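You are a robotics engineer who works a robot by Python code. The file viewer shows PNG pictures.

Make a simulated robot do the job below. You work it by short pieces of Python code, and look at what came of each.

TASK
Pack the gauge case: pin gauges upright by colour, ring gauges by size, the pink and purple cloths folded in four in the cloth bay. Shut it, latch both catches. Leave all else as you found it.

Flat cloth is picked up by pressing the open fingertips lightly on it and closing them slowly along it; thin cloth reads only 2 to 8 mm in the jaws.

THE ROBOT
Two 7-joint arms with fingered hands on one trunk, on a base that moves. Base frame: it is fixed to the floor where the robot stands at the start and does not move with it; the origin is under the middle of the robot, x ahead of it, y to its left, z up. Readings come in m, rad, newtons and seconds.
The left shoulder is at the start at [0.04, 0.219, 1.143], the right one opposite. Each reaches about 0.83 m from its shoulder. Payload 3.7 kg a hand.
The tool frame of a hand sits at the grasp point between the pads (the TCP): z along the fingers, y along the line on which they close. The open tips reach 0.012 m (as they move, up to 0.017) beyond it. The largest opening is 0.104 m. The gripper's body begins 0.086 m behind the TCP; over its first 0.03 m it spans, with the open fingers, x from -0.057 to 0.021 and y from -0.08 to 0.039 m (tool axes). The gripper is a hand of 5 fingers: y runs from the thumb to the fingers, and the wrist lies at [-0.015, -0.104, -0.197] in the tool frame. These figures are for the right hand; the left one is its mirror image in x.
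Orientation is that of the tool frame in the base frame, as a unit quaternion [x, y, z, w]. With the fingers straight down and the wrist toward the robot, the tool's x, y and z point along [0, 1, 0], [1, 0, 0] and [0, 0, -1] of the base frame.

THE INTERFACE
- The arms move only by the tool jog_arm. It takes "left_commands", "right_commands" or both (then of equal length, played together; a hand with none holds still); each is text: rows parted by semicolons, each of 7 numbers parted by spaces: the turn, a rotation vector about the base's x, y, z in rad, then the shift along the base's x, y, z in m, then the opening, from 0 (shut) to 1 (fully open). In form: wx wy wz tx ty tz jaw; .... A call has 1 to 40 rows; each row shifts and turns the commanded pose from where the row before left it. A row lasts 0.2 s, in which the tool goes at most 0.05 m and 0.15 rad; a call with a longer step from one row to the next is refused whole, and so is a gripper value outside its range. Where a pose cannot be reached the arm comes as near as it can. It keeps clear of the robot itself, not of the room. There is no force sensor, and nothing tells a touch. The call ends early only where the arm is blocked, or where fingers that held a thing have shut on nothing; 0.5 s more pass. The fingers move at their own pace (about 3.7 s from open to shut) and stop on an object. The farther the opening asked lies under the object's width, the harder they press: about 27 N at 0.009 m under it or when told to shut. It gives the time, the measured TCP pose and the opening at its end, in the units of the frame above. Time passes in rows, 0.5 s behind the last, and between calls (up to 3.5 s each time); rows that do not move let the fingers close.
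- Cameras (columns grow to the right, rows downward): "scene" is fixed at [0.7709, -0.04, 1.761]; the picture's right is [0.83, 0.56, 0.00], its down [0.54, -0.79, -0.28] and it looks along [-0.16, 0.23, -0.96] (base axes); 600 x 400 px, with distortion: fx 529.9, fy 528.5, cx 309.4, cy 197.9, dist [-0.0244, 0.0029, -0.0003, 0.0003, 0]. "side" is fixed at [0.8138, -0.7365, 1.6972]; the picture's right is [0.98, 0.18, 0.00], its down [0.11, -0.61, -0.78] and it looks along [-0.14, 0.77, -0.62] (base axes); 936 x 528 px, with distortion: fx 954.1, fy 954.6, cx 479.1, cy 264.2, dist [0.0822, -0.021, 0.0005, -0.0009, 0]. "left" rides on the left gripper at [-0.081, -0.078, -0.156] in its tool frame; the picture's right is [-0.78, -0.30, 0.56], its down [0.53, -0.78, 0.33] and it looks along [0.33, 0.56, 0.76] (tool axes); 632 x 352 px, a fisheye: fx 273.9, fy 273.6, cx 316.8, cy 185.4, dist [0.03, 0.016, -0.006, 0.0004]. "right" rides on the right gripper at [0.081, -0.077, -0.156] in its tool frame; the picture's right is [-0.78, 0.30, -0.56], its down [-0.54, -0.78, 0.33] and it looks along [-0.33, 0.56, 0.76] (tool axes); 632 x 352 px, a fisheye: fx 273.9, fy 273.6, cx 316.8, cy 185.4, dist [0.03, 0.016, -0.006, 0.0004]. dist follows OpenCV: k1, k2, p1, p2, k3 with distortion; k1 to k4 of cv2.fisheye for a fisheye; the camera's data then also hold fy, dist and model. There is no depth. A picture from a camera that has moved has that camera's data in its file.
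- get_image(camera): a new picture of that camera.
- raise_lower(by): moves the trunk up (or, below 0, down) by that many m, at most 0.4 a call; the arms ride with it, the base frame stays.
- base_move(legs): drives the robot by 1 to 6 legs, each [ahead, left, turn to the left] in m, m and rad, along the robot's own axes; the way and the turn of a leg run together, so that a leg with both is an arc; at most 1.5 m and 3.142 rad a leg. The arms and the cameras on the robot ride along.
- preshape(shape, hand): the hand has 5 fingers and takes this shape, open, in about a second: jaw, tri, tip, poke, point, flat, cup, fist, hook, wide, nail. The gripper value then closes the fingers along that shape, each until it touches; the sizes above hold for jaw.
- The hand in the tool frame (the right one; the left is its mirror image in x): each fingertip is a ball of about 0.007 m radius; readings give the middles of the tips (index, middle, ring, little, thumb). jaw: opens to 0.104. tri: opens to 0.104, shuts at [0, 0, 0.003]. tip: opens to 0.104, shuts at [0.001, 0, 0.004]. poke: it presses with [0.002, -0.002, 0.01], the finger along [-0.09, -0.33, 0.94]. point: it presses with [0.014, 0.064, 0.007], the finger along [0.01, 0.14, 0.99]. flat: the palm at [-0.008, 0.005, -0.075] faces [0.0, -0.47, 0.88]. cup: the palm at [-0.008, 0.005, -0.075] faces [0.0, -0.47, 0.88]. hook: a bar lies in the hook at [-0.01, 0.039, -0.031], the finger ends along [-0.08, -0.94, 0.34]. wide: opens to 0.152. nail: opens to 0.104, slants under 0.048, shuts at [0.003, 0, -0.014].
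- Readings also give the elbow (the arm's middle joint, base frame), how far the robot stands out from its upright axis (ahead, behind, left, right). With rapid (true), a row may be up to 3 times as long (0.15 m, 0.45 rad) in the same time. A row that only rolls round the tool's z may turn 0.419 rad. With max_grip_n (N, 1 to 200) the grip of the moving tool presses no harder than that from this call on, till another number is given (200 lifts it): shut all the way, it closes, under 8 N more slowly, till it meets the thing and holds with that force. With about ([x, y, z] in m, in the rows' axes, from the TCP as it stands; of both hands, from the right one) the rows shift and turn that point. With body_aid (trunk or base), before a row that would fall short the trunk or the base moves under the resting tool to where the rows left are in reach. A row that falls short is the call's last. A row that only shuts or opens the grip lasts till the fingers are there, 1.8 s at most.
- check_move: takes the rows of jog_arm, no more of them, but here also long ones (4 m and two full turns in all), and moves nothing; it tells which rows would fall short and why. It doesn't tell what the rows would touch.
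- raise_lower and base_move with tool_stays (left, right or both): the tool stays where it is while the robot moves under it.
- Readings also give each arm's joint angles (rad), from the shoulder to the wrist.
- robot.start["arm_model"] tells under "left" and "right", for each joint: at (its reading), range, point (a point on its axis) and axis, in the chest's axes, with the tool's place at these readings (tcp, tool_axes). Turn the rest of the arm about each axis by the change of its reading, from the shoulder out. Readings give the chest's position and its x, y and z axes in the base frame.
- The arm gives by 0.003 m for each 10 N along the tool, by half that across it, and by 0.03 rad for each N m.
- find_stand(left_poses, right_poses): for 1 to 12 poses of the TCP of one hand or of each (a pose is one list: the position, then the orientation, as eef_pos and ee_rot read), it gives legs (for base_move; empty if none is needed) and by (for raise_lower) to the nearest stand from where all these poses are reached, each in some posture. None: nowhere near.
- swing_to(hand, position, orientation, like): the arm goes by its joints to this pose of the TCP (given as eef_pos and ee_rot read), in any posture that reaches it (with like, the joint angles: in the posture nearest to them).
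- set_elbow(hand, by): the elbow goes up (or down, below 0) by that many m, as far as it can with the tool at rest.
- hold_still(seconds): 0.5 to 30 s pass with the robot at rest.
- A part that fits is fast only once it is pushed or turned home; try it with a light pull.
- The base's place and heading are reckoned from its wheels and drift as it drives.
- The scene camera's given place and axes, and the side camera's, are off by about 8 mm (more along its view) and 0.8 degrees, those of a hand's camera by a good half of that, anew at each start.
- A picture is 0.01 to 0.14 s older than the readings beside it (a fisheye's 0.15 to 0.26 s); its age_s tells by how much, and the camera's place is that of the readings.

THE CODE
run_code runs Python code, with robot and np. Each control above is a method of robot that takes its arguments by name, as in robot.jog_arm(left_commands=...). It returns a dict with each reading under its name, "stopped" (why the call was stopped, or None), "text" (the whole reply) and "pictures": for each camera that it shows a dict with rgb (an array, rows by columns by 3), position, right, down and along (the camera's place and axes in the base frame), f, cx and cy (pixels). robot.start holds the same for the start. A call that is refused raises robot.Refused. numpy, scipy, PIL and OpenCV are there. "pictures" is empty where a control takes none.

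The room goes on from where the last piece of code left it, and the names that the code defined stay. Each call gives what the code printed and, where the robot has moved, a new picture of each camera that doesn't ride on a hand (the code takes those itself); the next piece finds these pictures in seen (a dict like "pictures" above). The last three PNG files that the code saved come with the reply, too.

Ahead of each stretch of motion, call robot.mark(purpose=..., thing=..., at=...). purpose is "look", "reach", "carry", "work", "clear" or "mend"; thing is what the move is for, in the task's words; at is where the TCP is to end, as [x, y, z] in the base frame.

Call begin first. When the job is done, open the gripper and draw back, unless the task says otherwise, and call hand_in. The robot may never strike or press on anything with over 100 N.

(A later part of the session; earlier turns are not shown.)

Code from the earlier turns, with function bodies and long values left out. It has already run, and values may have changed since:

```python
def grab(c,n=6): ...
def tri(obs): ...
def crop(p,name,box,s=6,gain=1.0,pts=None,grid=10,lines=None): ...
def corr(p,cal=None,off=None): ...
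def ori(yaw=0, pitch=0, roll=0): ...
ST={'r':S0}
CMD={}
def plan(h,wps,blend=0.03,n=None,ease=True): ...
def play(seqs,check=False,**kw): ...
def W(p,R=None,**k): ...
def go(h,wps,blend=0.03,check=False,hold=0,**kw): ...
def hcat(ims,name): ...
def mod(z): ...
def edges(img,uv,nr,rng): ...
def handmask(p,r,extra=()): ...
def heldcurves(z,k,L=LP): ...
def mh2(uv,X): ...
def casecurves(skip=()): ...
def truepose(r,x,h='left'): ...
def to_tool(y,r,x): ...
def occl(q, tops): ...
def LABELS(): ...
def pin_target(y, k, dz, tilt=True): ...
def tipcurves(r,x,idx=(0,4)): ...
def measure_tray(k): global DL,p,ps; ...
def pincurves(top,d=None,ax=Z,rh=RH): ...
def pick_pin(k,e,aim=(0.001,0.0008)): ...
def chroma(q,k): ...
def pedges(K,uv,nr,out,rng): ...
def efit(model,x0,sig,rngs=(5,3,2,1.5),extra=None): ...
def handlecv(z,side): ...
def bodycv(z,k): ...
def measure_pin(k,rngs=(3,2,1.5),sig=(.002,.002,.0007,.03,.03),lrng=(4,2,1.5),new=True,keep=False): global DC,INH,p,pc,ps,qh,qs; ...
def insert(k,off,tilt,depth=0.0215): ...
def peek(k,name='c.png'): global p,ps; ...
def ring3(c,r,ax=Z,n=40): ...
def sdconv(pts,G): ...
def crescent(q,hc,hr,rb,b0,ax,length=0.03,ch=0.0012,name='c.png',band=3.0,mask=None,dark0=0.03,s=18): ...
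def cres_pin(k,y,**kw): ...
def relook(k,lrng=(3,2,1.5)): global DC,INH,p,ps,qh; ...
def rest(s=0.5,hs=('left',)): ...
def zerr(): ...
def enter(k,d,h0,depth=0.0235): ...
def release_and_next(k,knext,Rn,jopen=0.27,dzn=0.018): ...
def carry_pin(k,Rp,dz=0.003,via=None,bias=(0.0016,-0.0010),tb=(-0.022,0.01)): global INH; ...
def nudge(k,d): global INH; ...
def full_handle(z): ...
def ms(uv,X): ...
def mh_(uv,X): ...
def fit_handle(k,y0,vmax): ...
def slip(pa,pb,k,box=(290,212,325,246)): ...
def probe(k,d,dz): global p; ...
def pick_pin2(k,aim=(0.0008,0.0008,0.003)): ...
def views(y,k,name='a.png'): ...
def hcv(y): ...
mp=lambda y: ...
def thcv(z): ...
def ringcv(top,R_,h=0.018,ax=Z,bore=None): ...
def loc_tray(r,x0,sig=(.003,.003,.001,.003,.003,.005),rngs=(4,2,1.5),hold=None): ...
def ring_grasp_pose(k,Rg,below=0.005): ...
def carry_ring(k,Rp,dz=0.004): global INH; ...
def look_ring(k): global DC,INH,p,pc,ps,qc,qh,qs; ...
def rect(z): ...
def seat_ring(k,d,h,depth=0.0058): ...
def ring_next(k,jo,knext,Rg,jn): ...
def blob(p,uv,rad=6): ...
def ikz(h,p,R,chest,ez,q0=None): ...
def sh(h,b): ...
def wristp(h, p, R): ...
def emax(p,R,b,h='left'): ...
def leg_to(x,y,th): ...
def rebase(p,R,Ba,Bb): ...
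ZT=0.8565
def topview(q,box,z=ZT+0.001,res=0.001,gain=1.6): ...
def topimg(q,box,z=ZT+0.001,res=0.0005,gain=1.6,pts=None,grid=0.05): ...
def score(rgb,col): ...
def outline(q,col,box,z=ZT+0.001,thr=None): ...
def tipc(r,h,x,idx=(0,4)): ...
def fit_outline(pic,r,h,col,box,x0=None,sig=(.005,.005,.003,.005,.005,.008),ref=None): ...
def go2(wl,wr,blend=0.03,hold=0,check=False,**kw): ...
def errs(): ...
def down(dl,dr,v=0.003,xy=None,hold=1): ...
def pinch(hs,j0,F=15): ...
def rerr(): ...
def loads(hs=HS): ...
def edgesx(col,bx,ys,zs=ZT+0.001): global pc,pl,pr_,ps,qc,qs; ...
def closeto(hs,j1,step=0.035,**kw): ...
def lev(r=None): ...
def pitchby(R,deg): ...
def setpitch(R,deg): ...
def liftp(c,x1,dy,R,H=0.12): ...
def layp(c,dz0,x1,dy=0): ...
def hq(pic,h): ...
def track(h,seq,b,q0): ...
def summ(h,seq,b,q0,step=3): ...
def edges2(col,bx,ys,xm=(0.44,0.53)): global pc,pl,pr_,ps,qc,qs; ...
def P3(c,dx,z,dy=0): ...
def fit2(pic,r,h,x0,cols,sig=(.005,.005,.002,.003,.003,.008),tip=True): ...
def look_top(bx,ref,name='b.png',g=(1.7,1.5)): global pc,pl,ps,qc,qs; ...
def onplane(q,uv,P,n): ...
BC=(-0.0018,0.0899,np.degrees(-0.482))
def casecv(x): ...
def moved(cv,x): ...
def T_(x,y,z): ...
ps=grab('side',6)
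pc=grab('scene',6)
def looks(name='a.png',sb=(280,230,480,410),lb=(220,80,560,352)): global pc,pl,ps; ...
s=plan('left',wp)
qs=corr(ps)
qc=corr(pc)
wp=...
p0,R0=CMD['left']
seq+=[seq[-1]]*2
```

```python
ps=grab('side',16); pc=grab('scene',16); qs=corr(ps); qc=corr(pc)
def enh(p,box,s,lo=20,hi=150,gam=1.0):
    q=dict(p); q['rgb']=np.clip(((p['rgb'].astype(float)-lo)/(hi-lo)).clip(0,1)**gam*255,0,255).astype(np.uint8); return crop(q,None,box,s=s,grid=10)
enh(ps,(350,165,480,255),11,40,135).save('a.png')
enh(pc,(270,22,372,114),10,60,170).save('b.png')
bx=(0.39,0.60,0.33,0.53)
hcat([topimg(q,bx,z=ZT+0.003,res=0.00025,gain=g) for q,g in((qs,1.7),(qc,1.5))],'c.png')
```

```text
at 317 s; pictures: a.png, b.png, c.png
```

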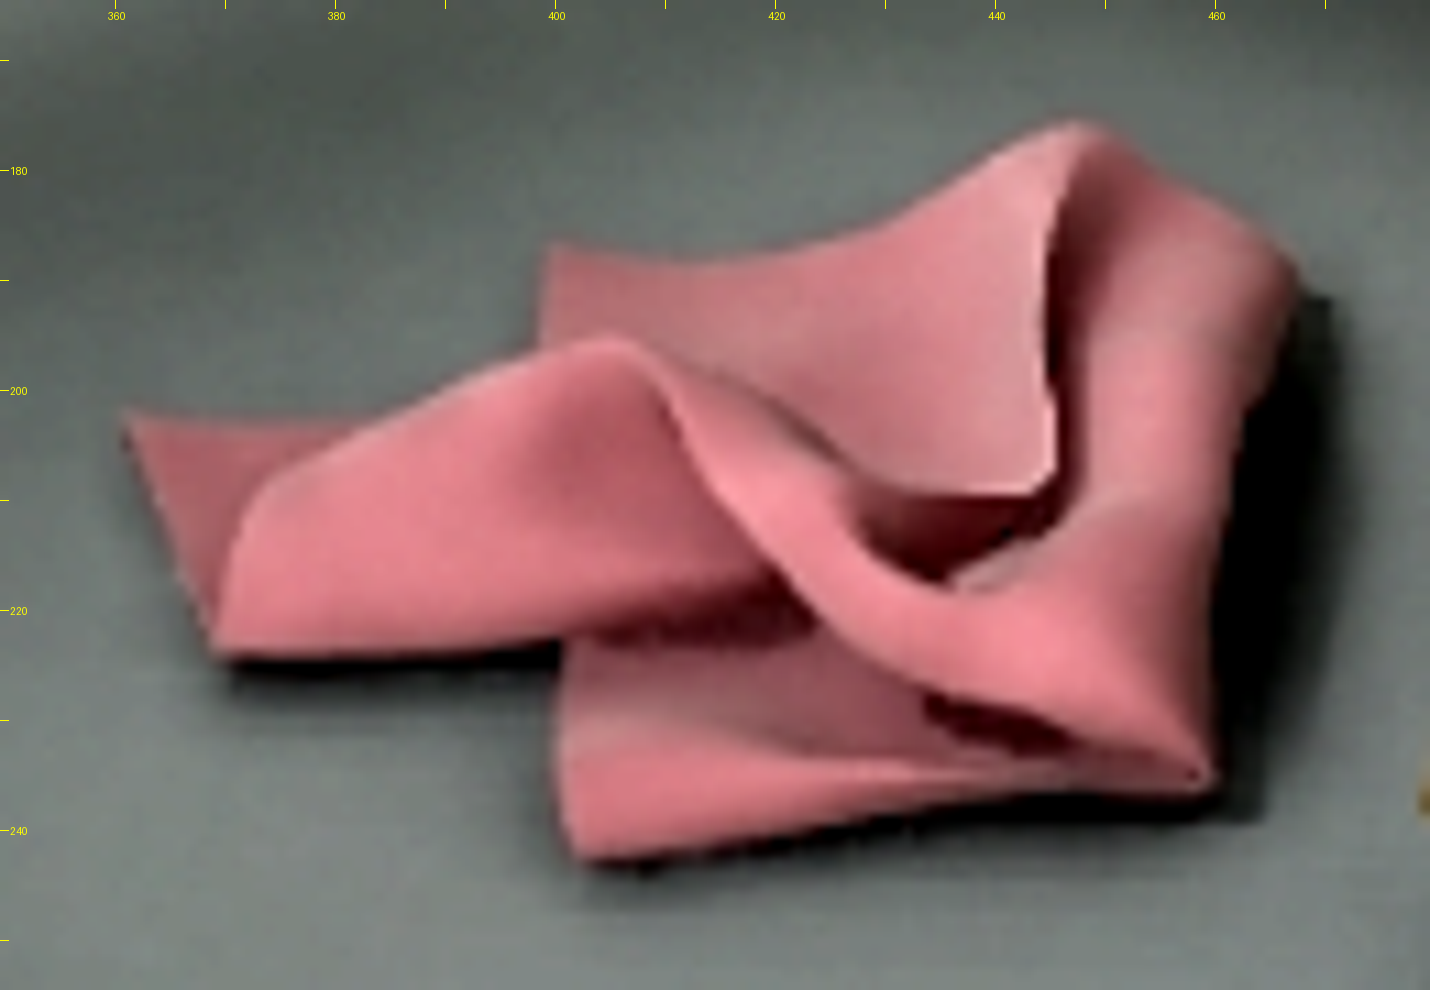

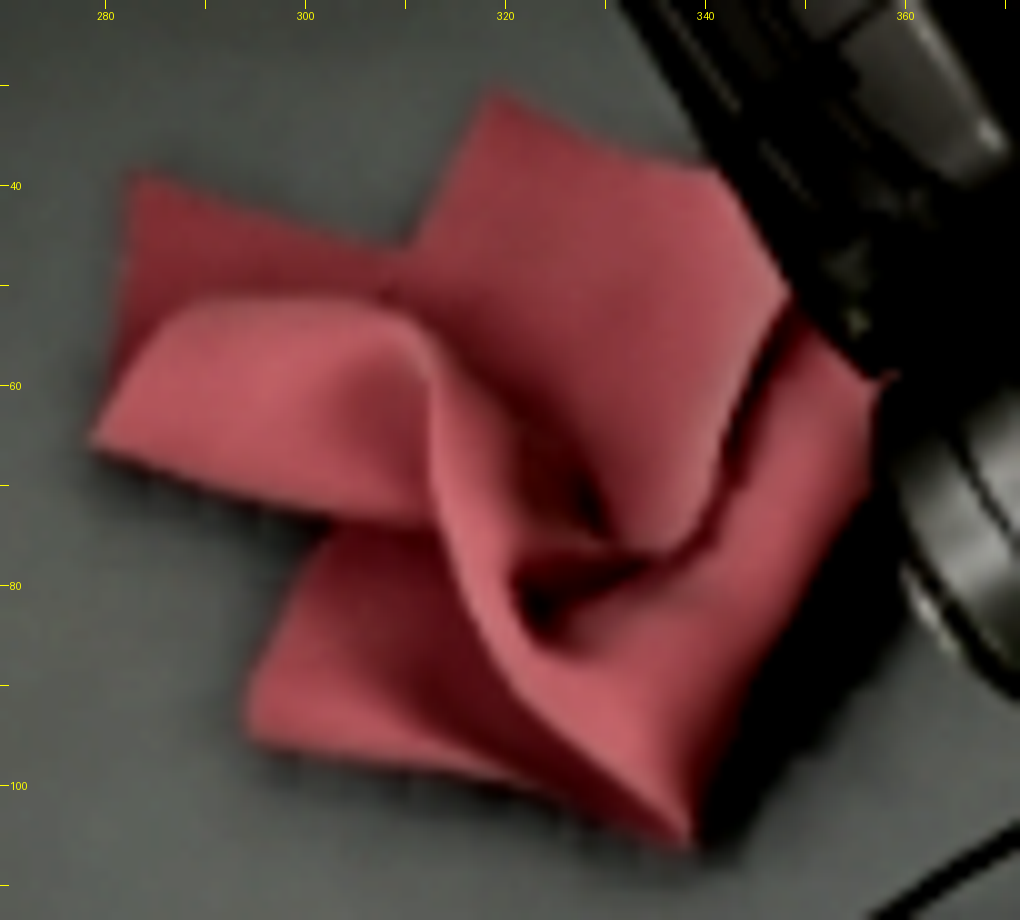

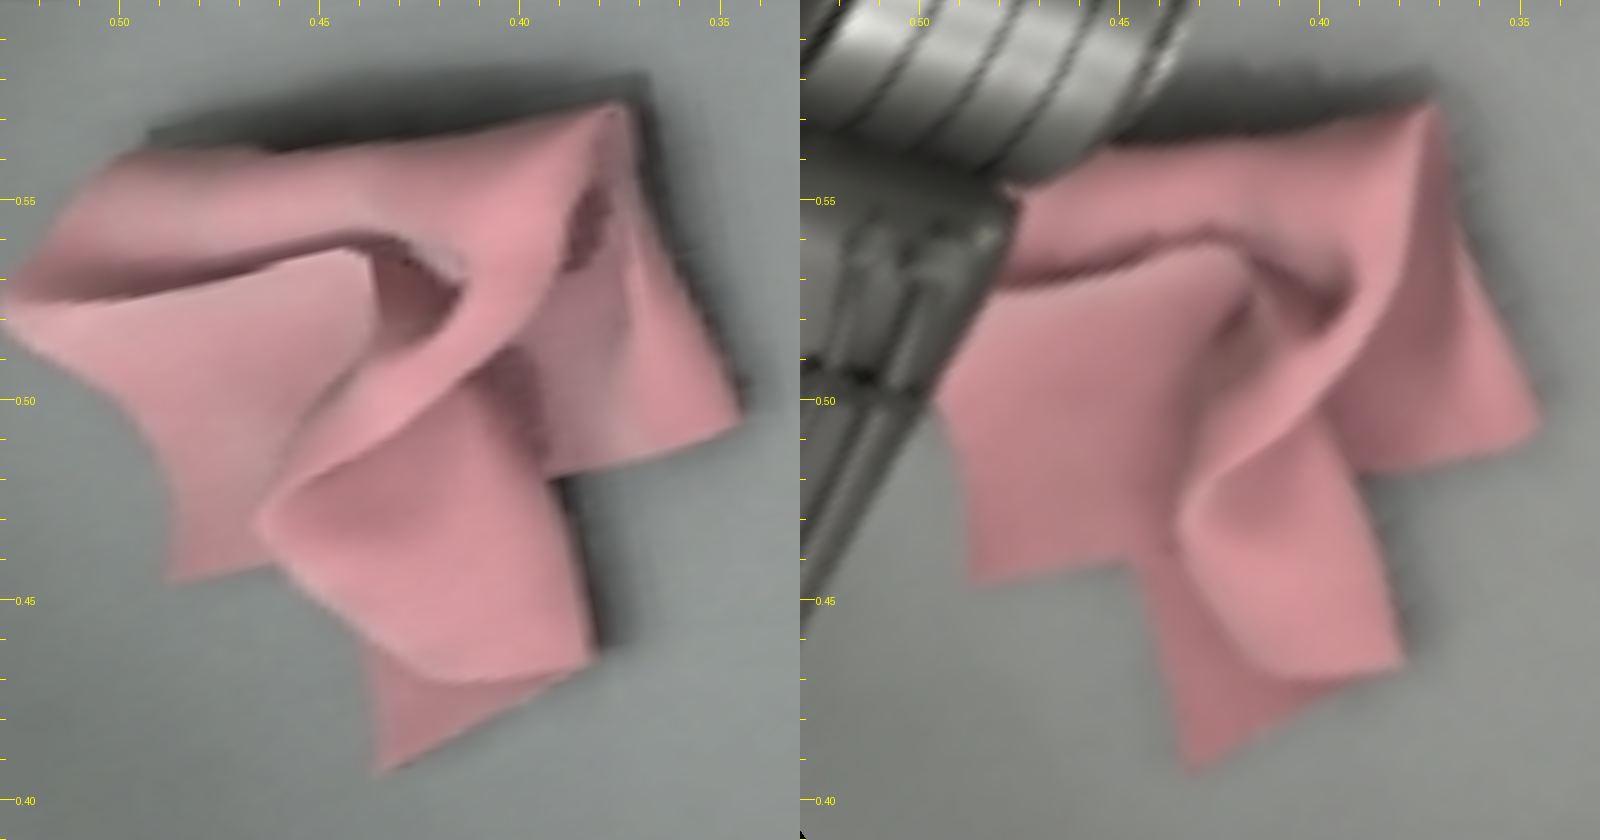

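```python
robot.mark(purpose='reach',thing='pink cloth',at=T_(0.47,0.42,0.93).tolist())
wp=[W(T_(0.785,0.36,0.945),ori(-2,18),j=0.55),W(T_(0.70,0.372,0.975),ori(0,10)),W(T_(0.55,0.40,0.97),ori(4,2)),W(T_(0.475,0.418,0.93),ori(8,0),v=0.03)]
s=plan('left',wp); print(len(s)); summ('left',s,BC,np.array(ST['r']['left_joint angles']))
play({'left':s})
ps=grab('side',10); pc=grab('scene',10); pl=grab('left',12); qs=corr(ps); qc=corr(pc); ql=hq(pl,'left')
enh(pl,(240,150,470,352),5,50,190).save('a.png')
hcat([enh(pc,(345,120,490,240),6,20,150),enh(ps,(520,190,680,290),5.5,15,120)],'b.png')
```

```text
12
   left [0.793 0.365 0.913] [ 1.09  1.29 -1.2   1.26  0.87 -0.59  0.75] e 0.0000 elb [0.357 0.488 1.102] 0.517 0.489
   left [0.708 0.376 0.971] [ 1.18  1.52 -1.16  1.6   1.04 -0.91  0.73] e 0.0000 elb [0.31  0.53  1.138] 0.453 0.531
   left [0.599 0.396 0.972] [ 1.17  1.81 -1.2   1.96  1.12 -0.99  0.87] e 0.0000 elb [0.233 0.566 1.173] 0.373 0.568
   left [0.51  0.415 0.949] [ 1.17  2.06 -1.32  2.22  1.1  -0.94  0.99] e 0.0000 elb [0.161 0.578 1.199] 0.308 0.584
   left [0.474 0.423 0.93 ] [ 1.18  2.15 -1.42  2.31  1.03 -0.89  1.06] e 0.0000 elb [0.132 0.578 1.206] 0.284 0.585
t 320.7 stop None base [-0.0018, 0.0899, -0.482]
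 left [0.4755 0.4229 0.9297] w 0.0563 elbow [0.1321, 0.575, 1.209] err [ 1.2 -0.2 -0.3] 0.004
at 321 s; pictures: scene, side, a.png, b.png
```

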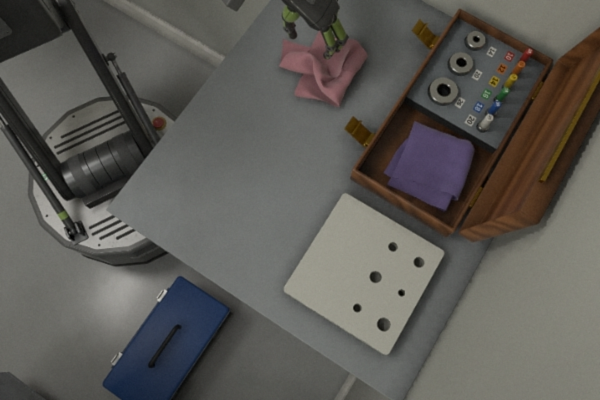

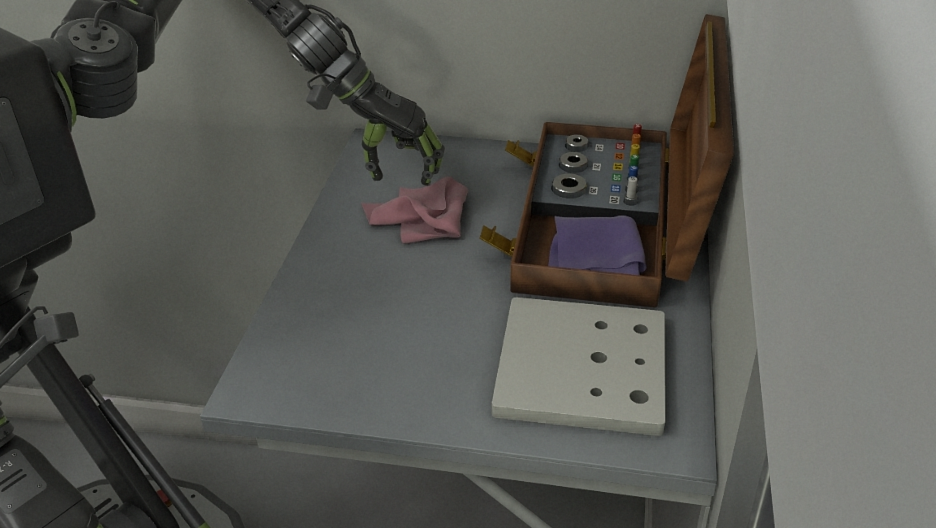

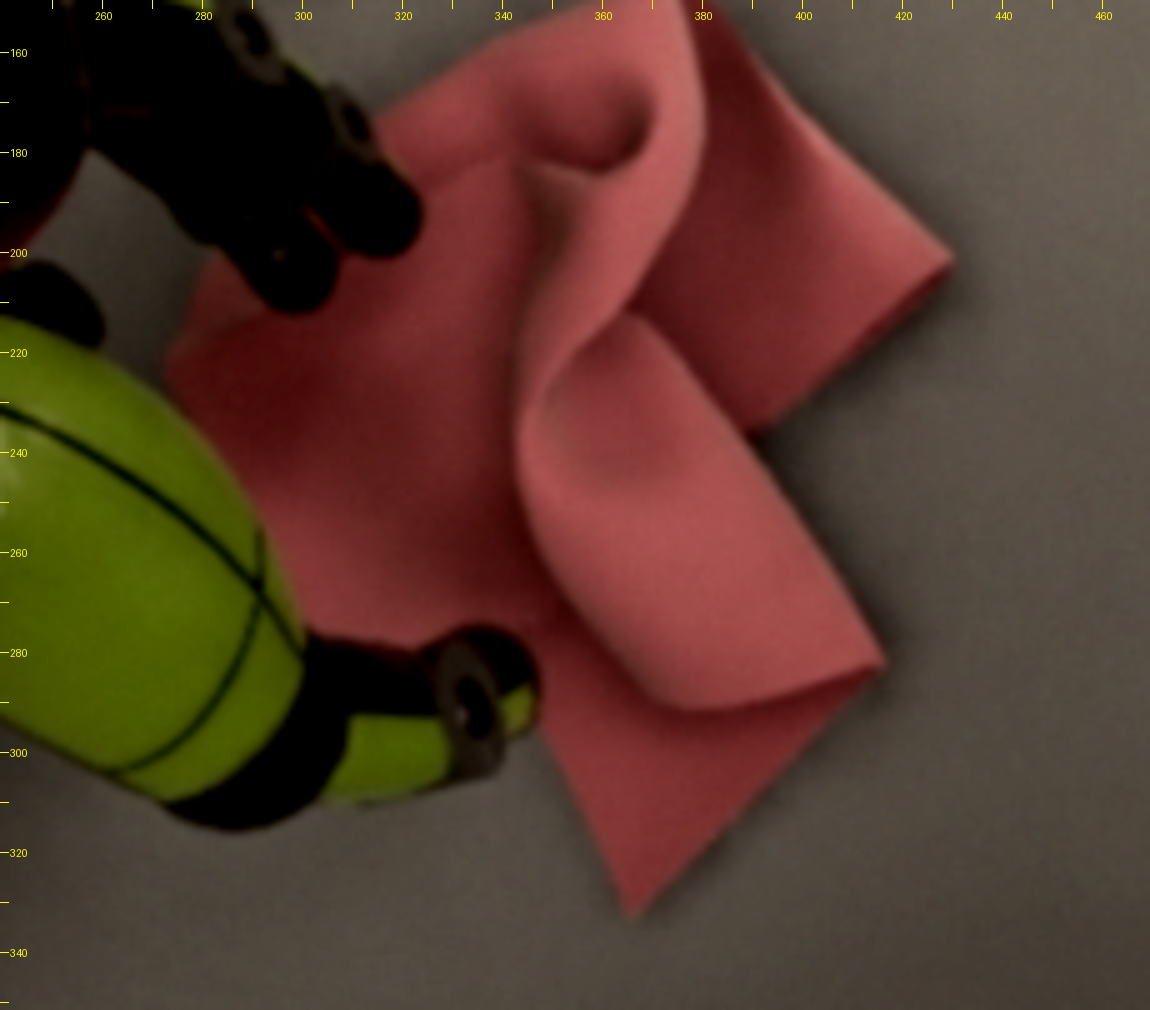

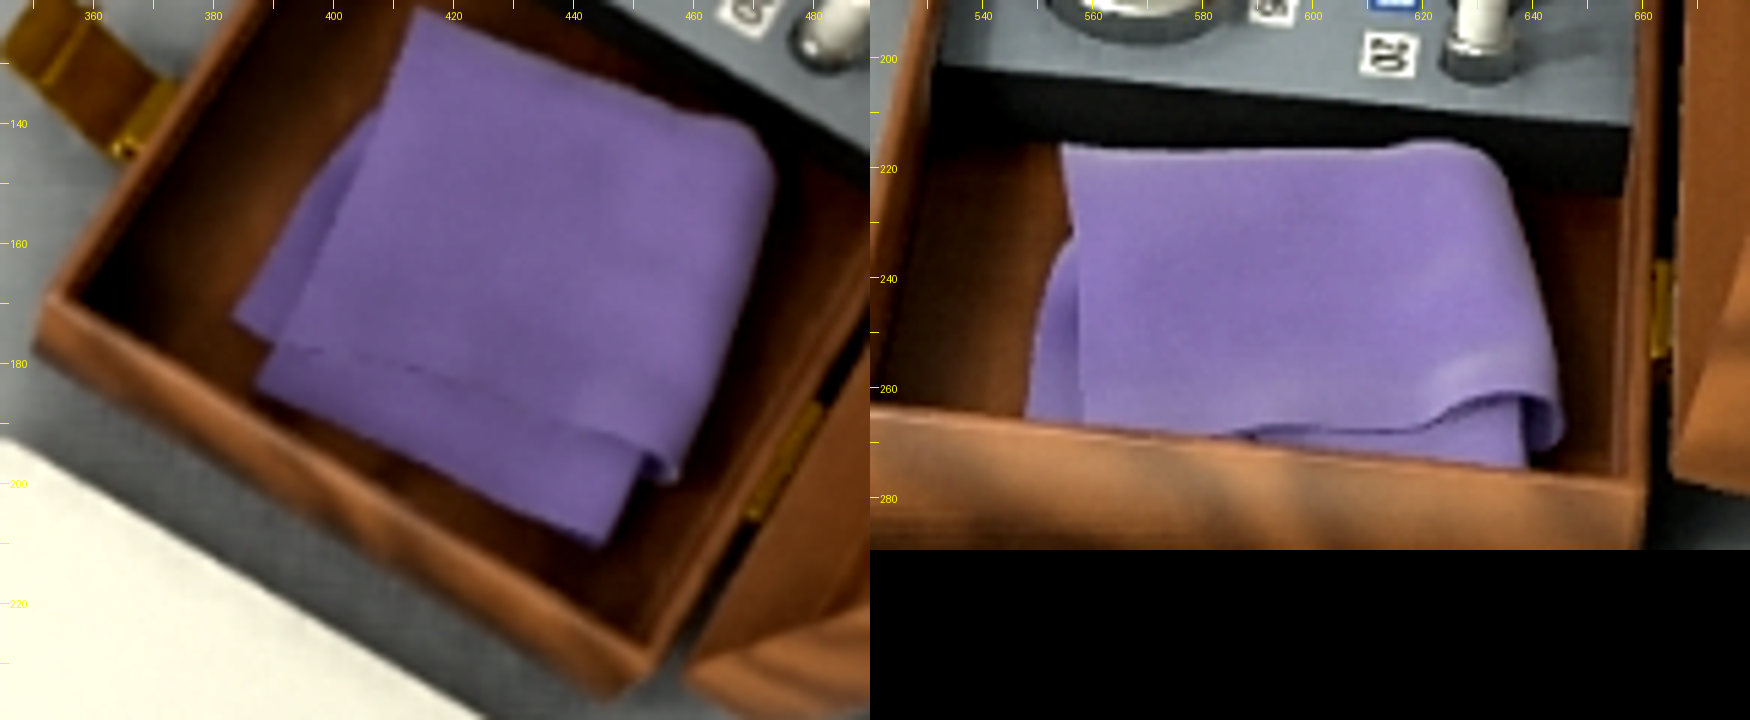

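```python
for name,obs in {'C1':[(qs,(360.5,202)),(qc,(282.5,38.5)),(ql,(366,333))],'roll':[(qs,(369,224)),(qc,(278.5,65.5)),(ql,(416,282))],'peak':[(qs,(405,196)),(qc,(310,54)),(ql,(344,237))],'rim':[(qs,(373,209)),(qc,(288,52)),(ql,(372,289))],'junction':[(qs,(421,216)),(qc,(313,74)),(ql,(365,212))],'tubeend':[(qs,(402,243)),(qc,(294,95)),(ql,(430,201))]}.items():
    X,e=tri(obs); print(name,X.round(4),'h',round(X[2]-ZT,4),e)
for yaw in (25,35,45):
    s=plan('left',[W(T_(0.482,0.427,0.877),ori(yaw))]); summ('left',s,BC,np.array(ST['r']['left_joint angles']),step=10)
print([ (j['range']) for j in robot.start['arm_model']['left']['joints']] if 'joints' in robot.start['arm_model']['left'] else robot.start['arm_model']['left'])
print([ (j['range']) for j in robot.start['arm_model']['right']['joints']] if 'joints' in robot.start['arm_model']['right'] else '')
```

```text
C1 [0.4058 0.4325 0.8608] h 0.0043 [array([-0.7,  0.6]), array([-0.3, -0.4]), array([-1.2, -1.7])]
roll [0.4343 0.3786 0.8614] h 0.0049 [array([-0.8,  0.2]), array([-0. ,  0.2]), array([-1.3, -0.9])]
peak [0.4822 0.4156 0.8936] h 0.0371 [array([-0.9, -0.4]), array([0.5, 0.8]), array([-0.5,  0.3])]
rim [0.4359 0.4103 0.8692] h 0.0127 [array([ 1.5, -0.9]), array([ 0.5, -0.3]), array([3.9, 2.1])]
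junction [0.5056 0.3983 0.871 ] h 0.0145 [array([-3.5,  0.1]), array([2.6, 0.2]), array([ 0.9, -1.3])]
tubeend [0.4936 0.3444 0.8593] h 0.0028 [array([-0.7, -0.1]), array([0.2, 0.4]), array([-0.6, -0.1])]
   left [0.477 0.426 0.912] [ 1.2   2.11 -1.49  2.31  0.91 -0.95  1.23] e 0.0000 elb [0.144 0.579 1.197] 0.284 0.585
   left [0.481 0.432 0.877] [ 1.21  2.01 -1.61  2.28  0.74 -1.07  1.53] e 0.0000 elb [0.173 0.579 1.183] 0.29 0.584
   left [0.475 0.424 0.923] [ 1.2   2.13 -1.45  2.31  0.97 -0.94  1.15] e 0.0000 elb [0.138 0.579 1.201] 0.282 0.585
   left [0.481 0.432 0.877] [ 1.21  1.95 -1.59  2.29  0.74 -1.22  1.7 ] e 0.0000 elb [0.191 0.577 1.178] 0.289 0.582
   left [0.475 0.424 0.926] [ 1.2   2.13 -1.44  2.32  0.98 -0.94  1.14] e 0.0000 elb [0.137 0.579 1.201] 0.282 0.585
   left [0.481 0.432 0.877] [ 1.2   1.88 -1.56  2.28  0.78 -1.38  1.86] e 0.0000 elb [0.21  0.573 1.172] 0.291 0.578
{'at': [1.08717, 0.86289, -0.58032, 1.8106, 0.954, -1.69821, 0.55868], 'range': [[-1.15192, 2.96706], [-0.40143, 2.56563], [-2.56563, 2.56563], [0.03491, 2.51327], [-2.86234, 2.86234], [-2.00713, 2.00713], [-3.00197, 3.00197]], 'point': [[0.0374, 0.15, 0.0008], [0.0374, 0.2185, 0.0008], [0.0922, 0.2908, -0.0278], [0.2353, 0.4524, -0.0836], [0.3061, 0.4161, -0.0302], [0.4251, 0.3112, 0.09], [0.4581, 0.3113, 0.046]], 'axis': [[0.0, -1.0, -0.0006], [0.4629, -0.0005, 0.8864], [-0.5764, -0.7599, 0.3006], [0.3094, -0.5434, -0.7804], [-0.5978, 0.5271, -0.604], [-0.4243, -0.8473, -0.3194], [-0.5987, -0.0021, 0.8009]], 'slides': [False, False, False, False, False, False, False], 'tcp': [0.5288, 0.2967, -0.1076], 'tool_axes': [[-0.0003, 1.0, 0.0024], [1.0, 0.0003, -0.0038], [-0.0038, 0.0024, -1.0]]}
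at 321 s; pictures: none, as the robot has not moved
```

```python
robot.mark(purpose='mend',thing='pink cloth',at=T_(0.484,0.414,0.879).tolist())
wp=[W(T_(0.481,0.415,0.905),ori(36,0),j=0.5,v=0.015),W(T_(0.484,0.414,0.879),ori(42,0),v=0.012)]
go('left',wp,blend=0.01)
looks(sb=(330,130,500,270),lb=(220,130,480,352))
```

```text
t 322.7 stop None base [-0.0018, 0.0899, -0.482]
 left [0.484  0.4188 0.8784] w 0.0512 elbow [0.2159, 0.5701, 1.1789] err [ 0.7 -0.3 -0.6] 0.005
at 323 s; pictures: scene, side, a.png
```

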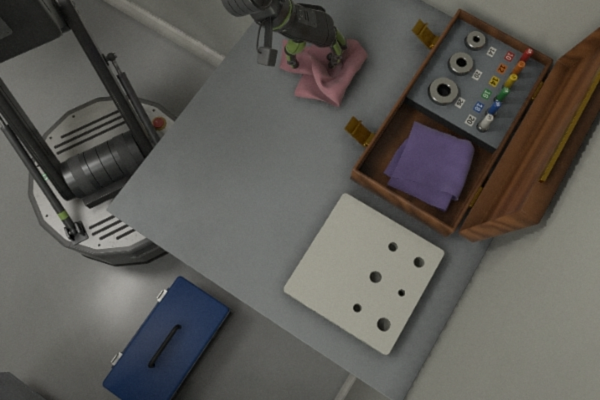

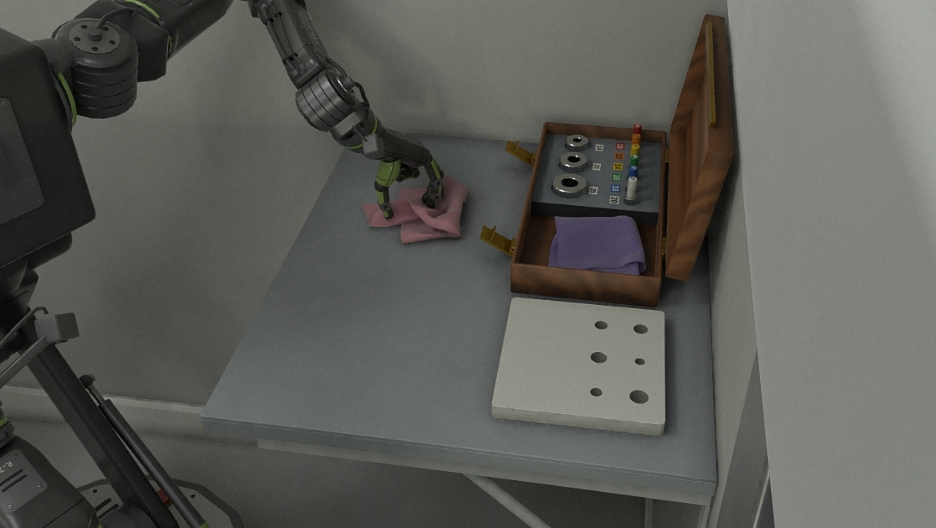

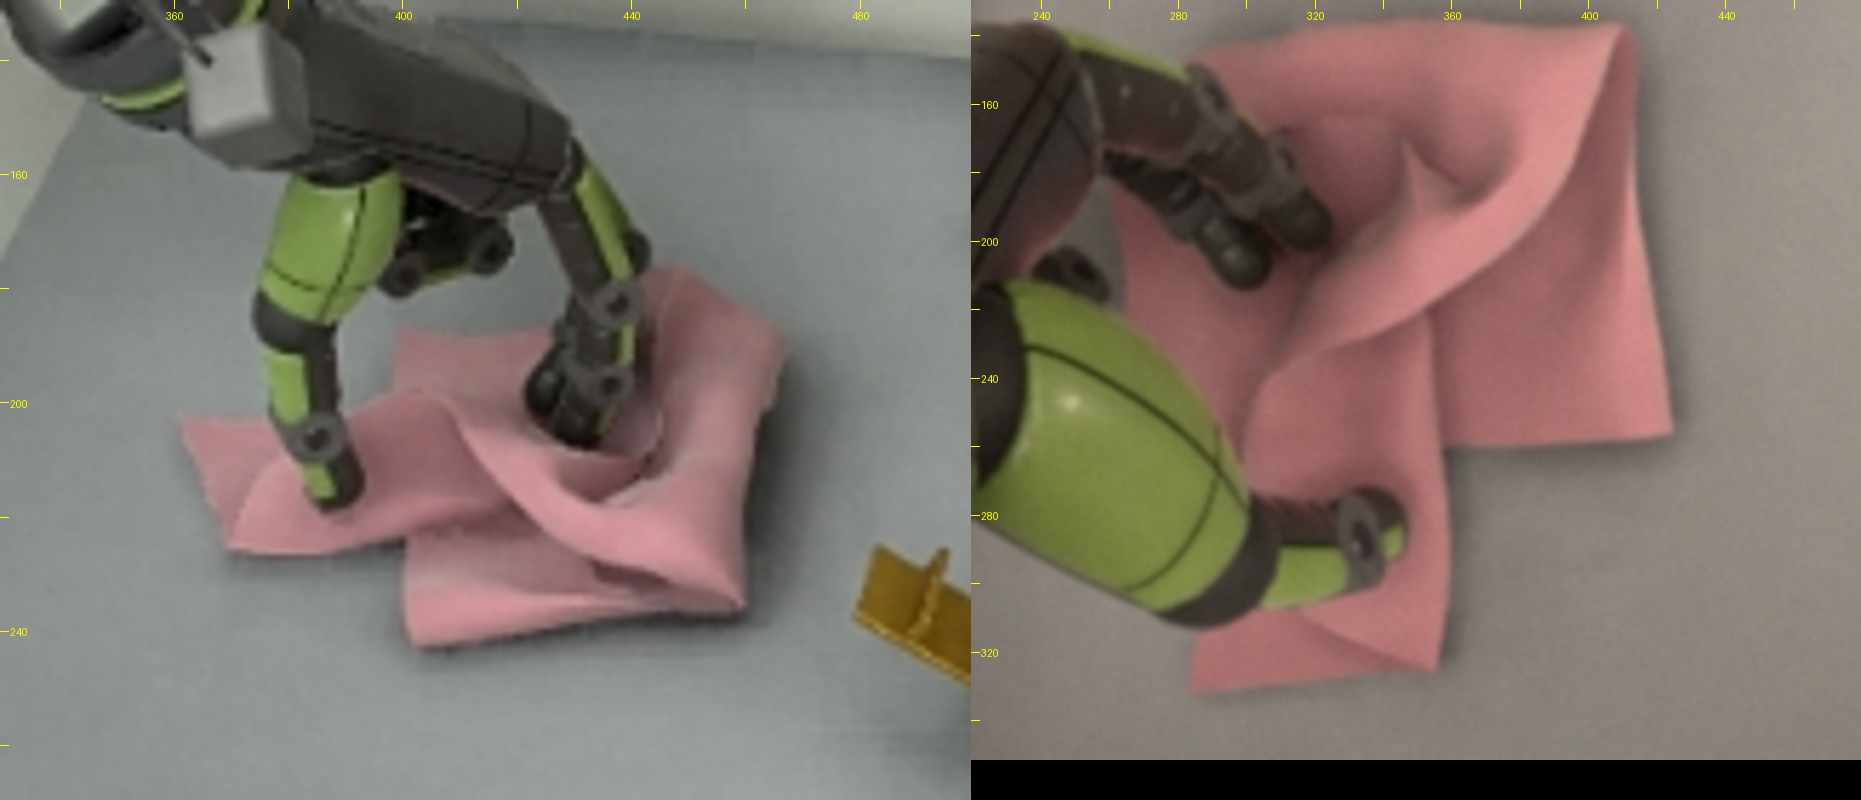

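```python
p0,R0=CMD['left']
play({'left':[(p0+[0,0,-0.002],R0,0.3),(p0+[0,0,-0.002],R0,0.0),(p0+[0,0,-0.002],R0,0.0),(p0+[0,0,-0.002],R0,0.0)]},max_grip_n=15)
print(ST['r']['left_fingertips'])
go('left',[W(p0+[0,-0.005,0.03],ori(40,0),v=0.015),W(p0+[0.0,-0.03,0.11],ori(28,5),v=0.025)],blend=0.02)
looks(sb=(300,90,500,290),lb=(220,130,480,352))
```

```text
t 325.7 stop None base [-0.0018, 0.0899, -0.482]
 left [0.4846 0.4186 0.8764] w 0.0000 elbow [0.2181, 0.5689, 1.1778] err [ 1.3 -0.5 -0.6] 0.008
[[-0.0085, 0.0022, 0.0036], [0.0063, 0.002, 0.0037], [0.0251, -0.0071, -0.0629], [0.036, -0.0073, -0.0696], [-0.0001, -0.0113, 0.0034]]
t 327.5 stop None base [-0.0018, 0.0899, -0.482]
 left [0.4839 0.3882 0.9891] w 0.0000 elbow [0.189, 0.575, 1.1801] err [ 0.6 -0.9  0.1] 0.003
at 328 s; pictures: scene, side, a.png
```

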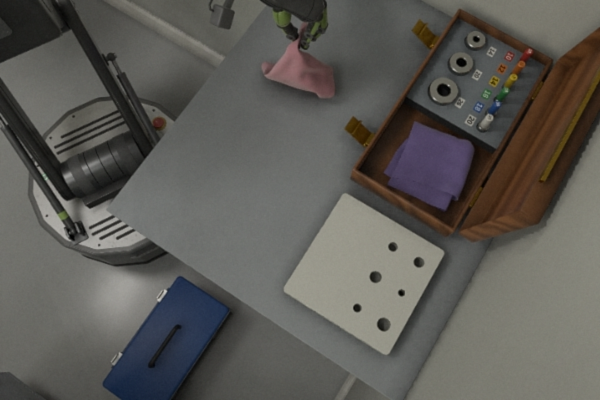

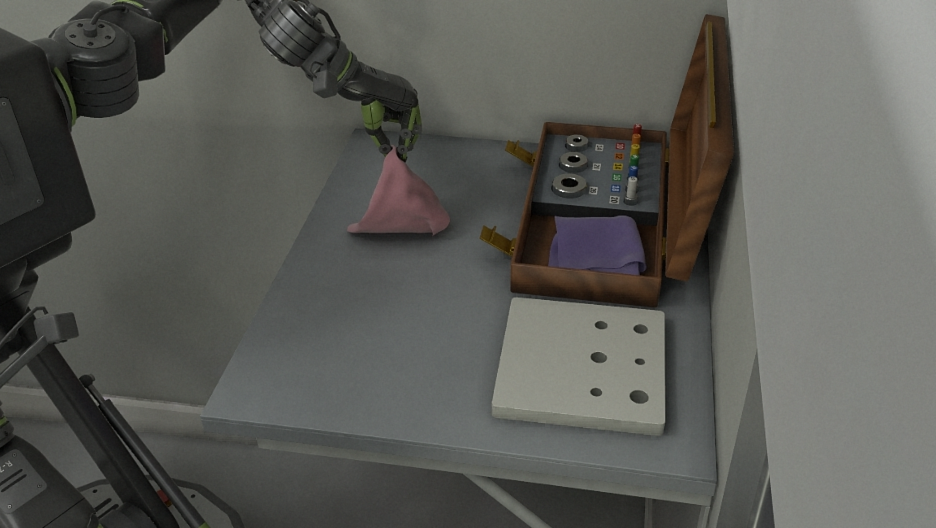

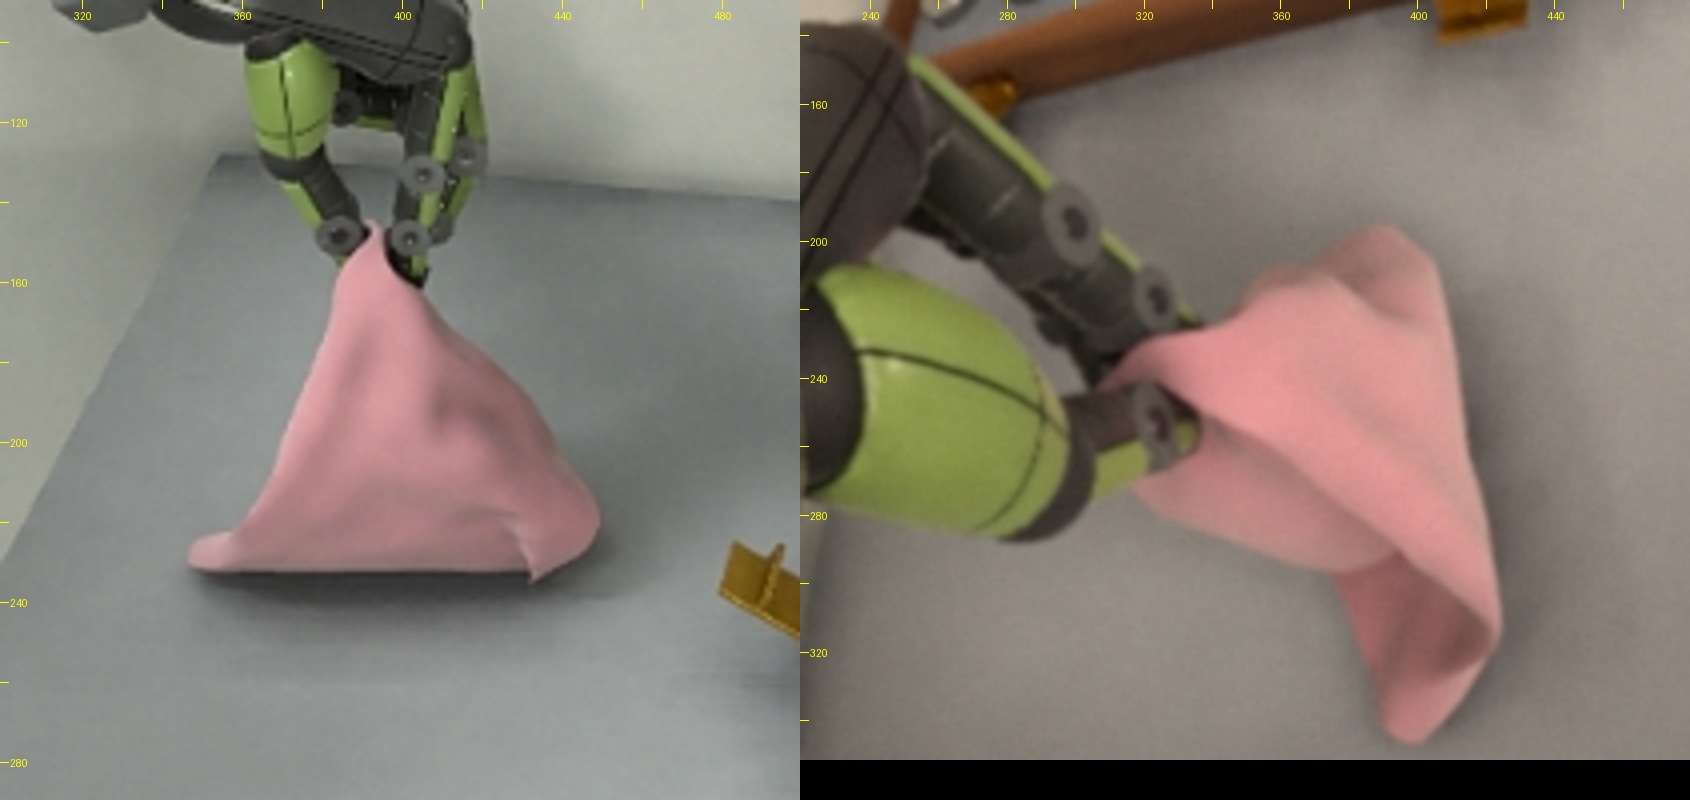

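```python
robot.mark(purpose='mend',thing='pink cloth',at=[0.475,0.17,1.19])
wp=[W((0.482,0.34,1.12),ori(12,15),v=0.03),W((0.478,0.26,1.185),ori(-5,25),v=0.03),W((0.475,0.17,1.195),ori(-20,28),v=0.025)]
s=plan('left',wp); print(len(s)); summ('left',s,BC,np.array(ST['r']['left_joint angles']))
t=play({'left':s},check=True)
if t.startswith('every'):
    play({'left':s})
    ps=grab('side',6); pc=grab('scene',6); pl=grab('left',6)
    hcat([crop(ps,None,(230,0,450,330),s=2.8,gain=1.7,grid=20),crop(pc,None,(60,0,300,240),s=3.5,gain=1.5,grid=20)],'a.png')
    crop(pl,'b.png',(180,100,500,352),s=3.2,gain=1.5,grid=20)
```

```text
13
   left [0.483 0.384 1.003] [ 1.33  1.95 -1.19  2.44  1.   -1.52  1.46] e 0.0000 elb [0.189 0.577 1.174] 0.248 0.579
   left [0.482 0.353 1.085] [ 1.44  1.87 -0.94  2.46  1.15 -1.65  1.27] e 0.0000 elb [0.207 0.574 1.165] 0.243 0.575
   left [0.48  0.301 1.152] [ 1.54  1.68 -0.74  2.45  1.23 -1.75  1.14] e 0.0000 elb [0.26  0.557 1.159] 0.245 0.567
   left [0.477 0.23  1.188] [ 1.6   1.46 -0.69  2.45  1.23 -1.77  1.08] e 0.0000 elb [0.32  0.522 1.161] 0.245 0.551
   left [0.475 0.17  1.195] [ 1.61  1.3  -0.71  2.44  1.19 -1.72  1.06] e 0.0000 elb [0.358 0.489 1.162] 0.249 0.532
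   left [0.475 0.17  1.195] [ 1.61  1.3  -0.71  2.44  1.19 -1.72  1.06] e 0.0000 elb [0.358 0.489 1.162] 0.249 0.532
check: every row is in reach
left fingertips at the last pose, as now bent (base frame): [[0.476, 0.16, 1.192], [0.481, 0.175, 1.192], [0.451, 0.205, 1.25], [0.452, 0.217, 1.254], [0.468, 0.172, 1.186]]
t 331.2 stop None base [-0.0018, 0.0899, -0.482]
 left [0.4764 0.1692 1.1945] w 0.0000 elbow [0.363, 0.4871, 1.163] err [ 1.4 -0.8 -0.5] 0.003
at 335 s; pictures: scene, side, a.png, b.png
```

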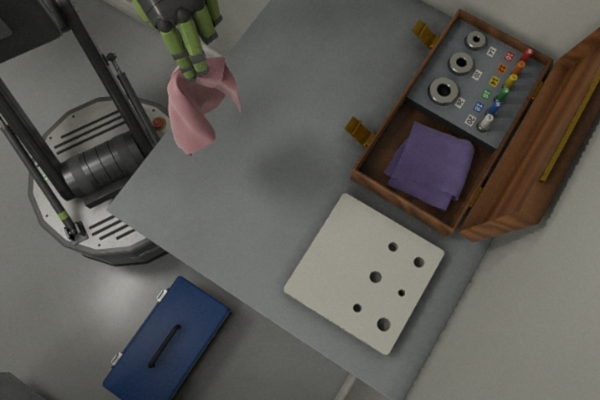

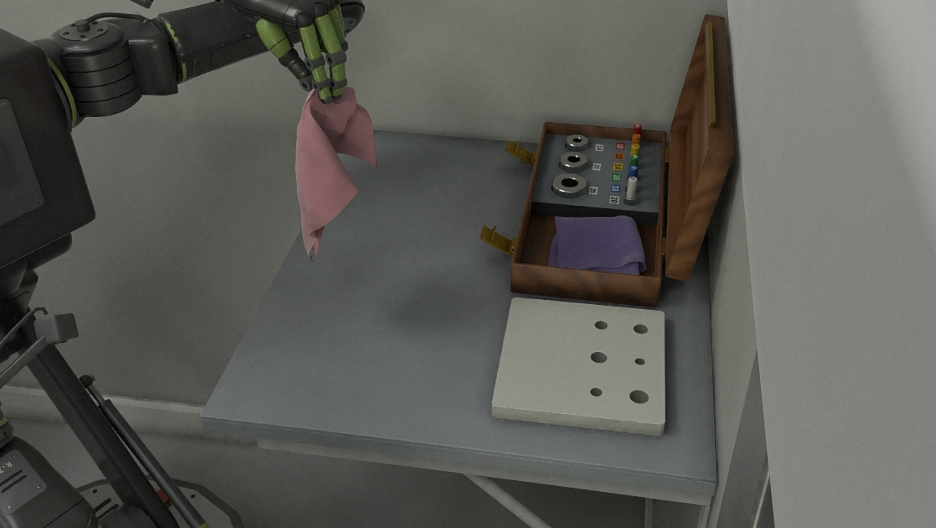

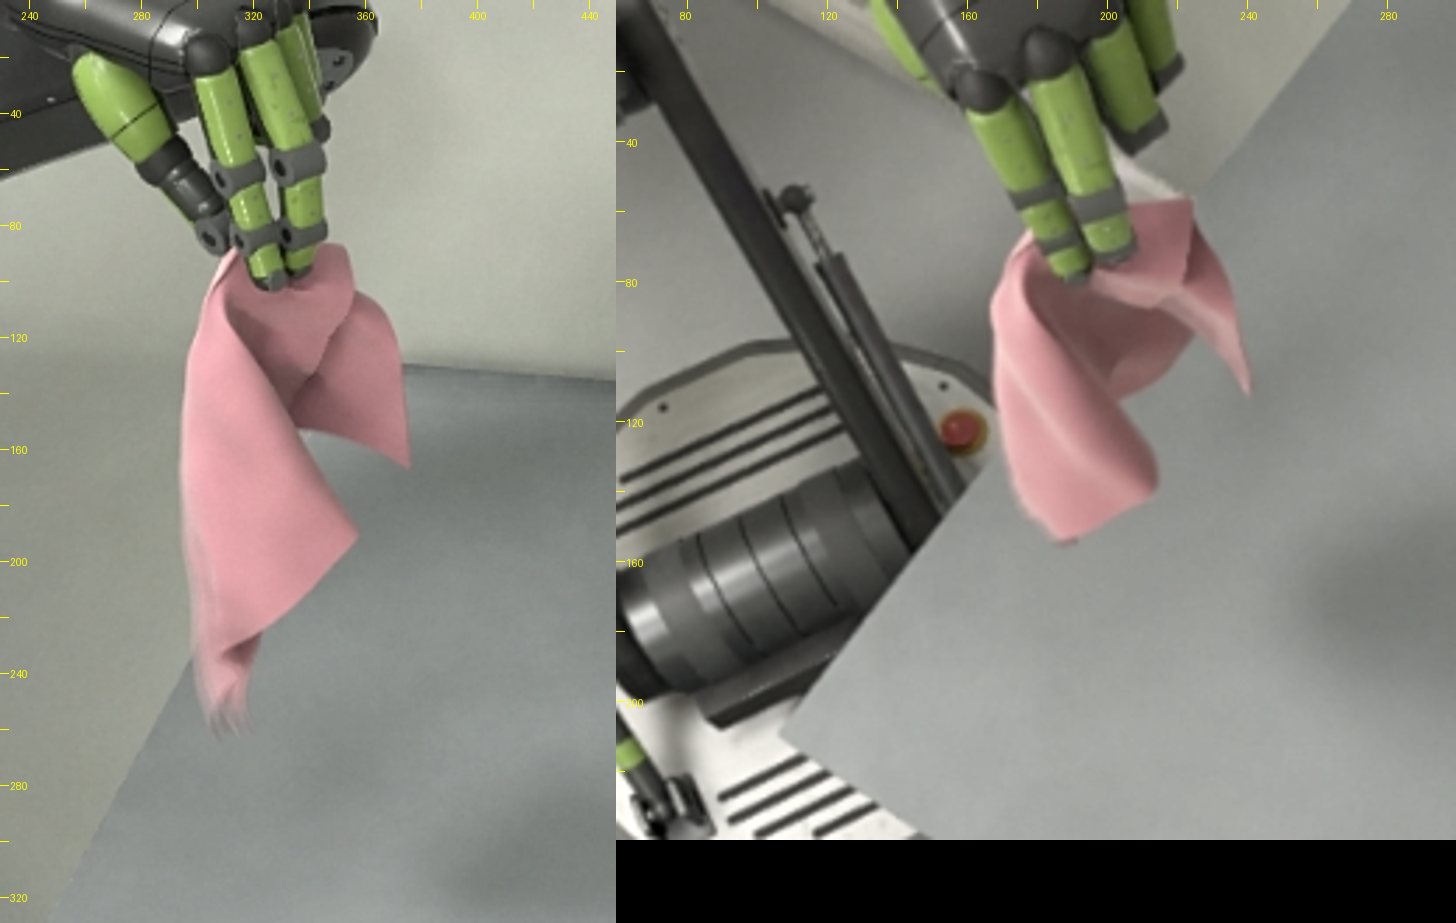

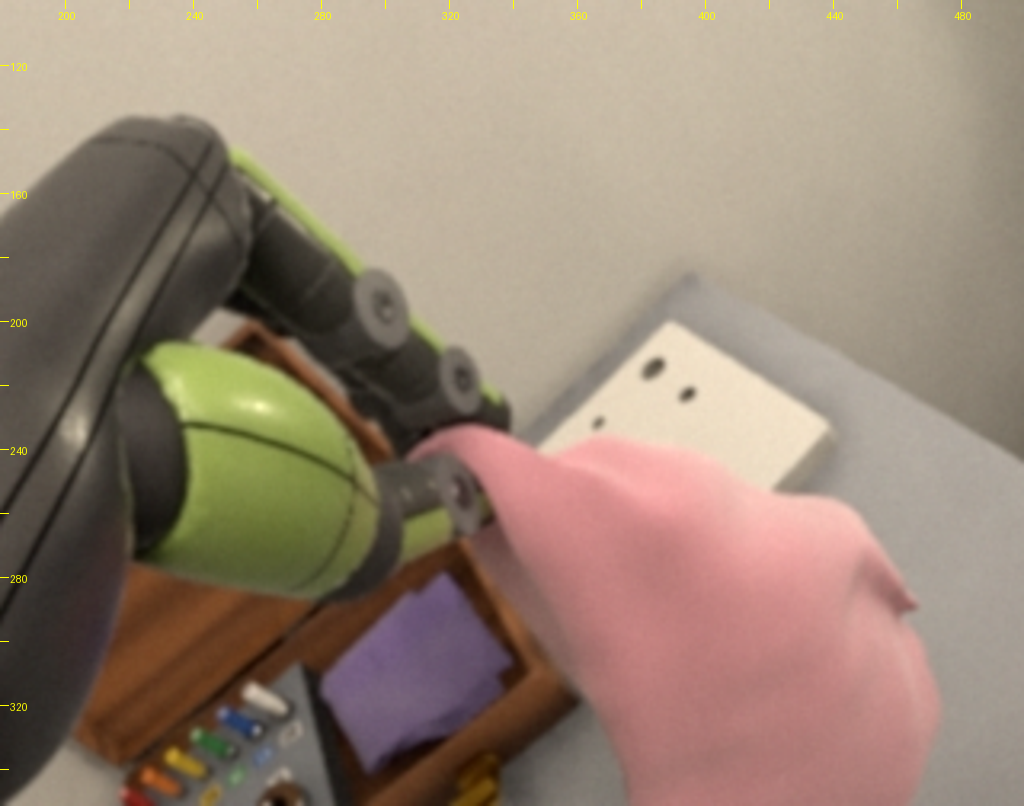

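```python
ps=grab('side',3); pc=grab('scene',3); pr=grab('right',3); qs=corr(ps); qc=corr(pc)
hcat([enh(ps,(280,70,400,280),4.6,30,150),enh(pc,(150,40,260,170),7,50,180)],'a.png')
crop(pr,'b.png',(0,0,632,352),s=2,gain=1.4,grid=50)
```

```text
at 335 s; pictures: a.png, b.png
```

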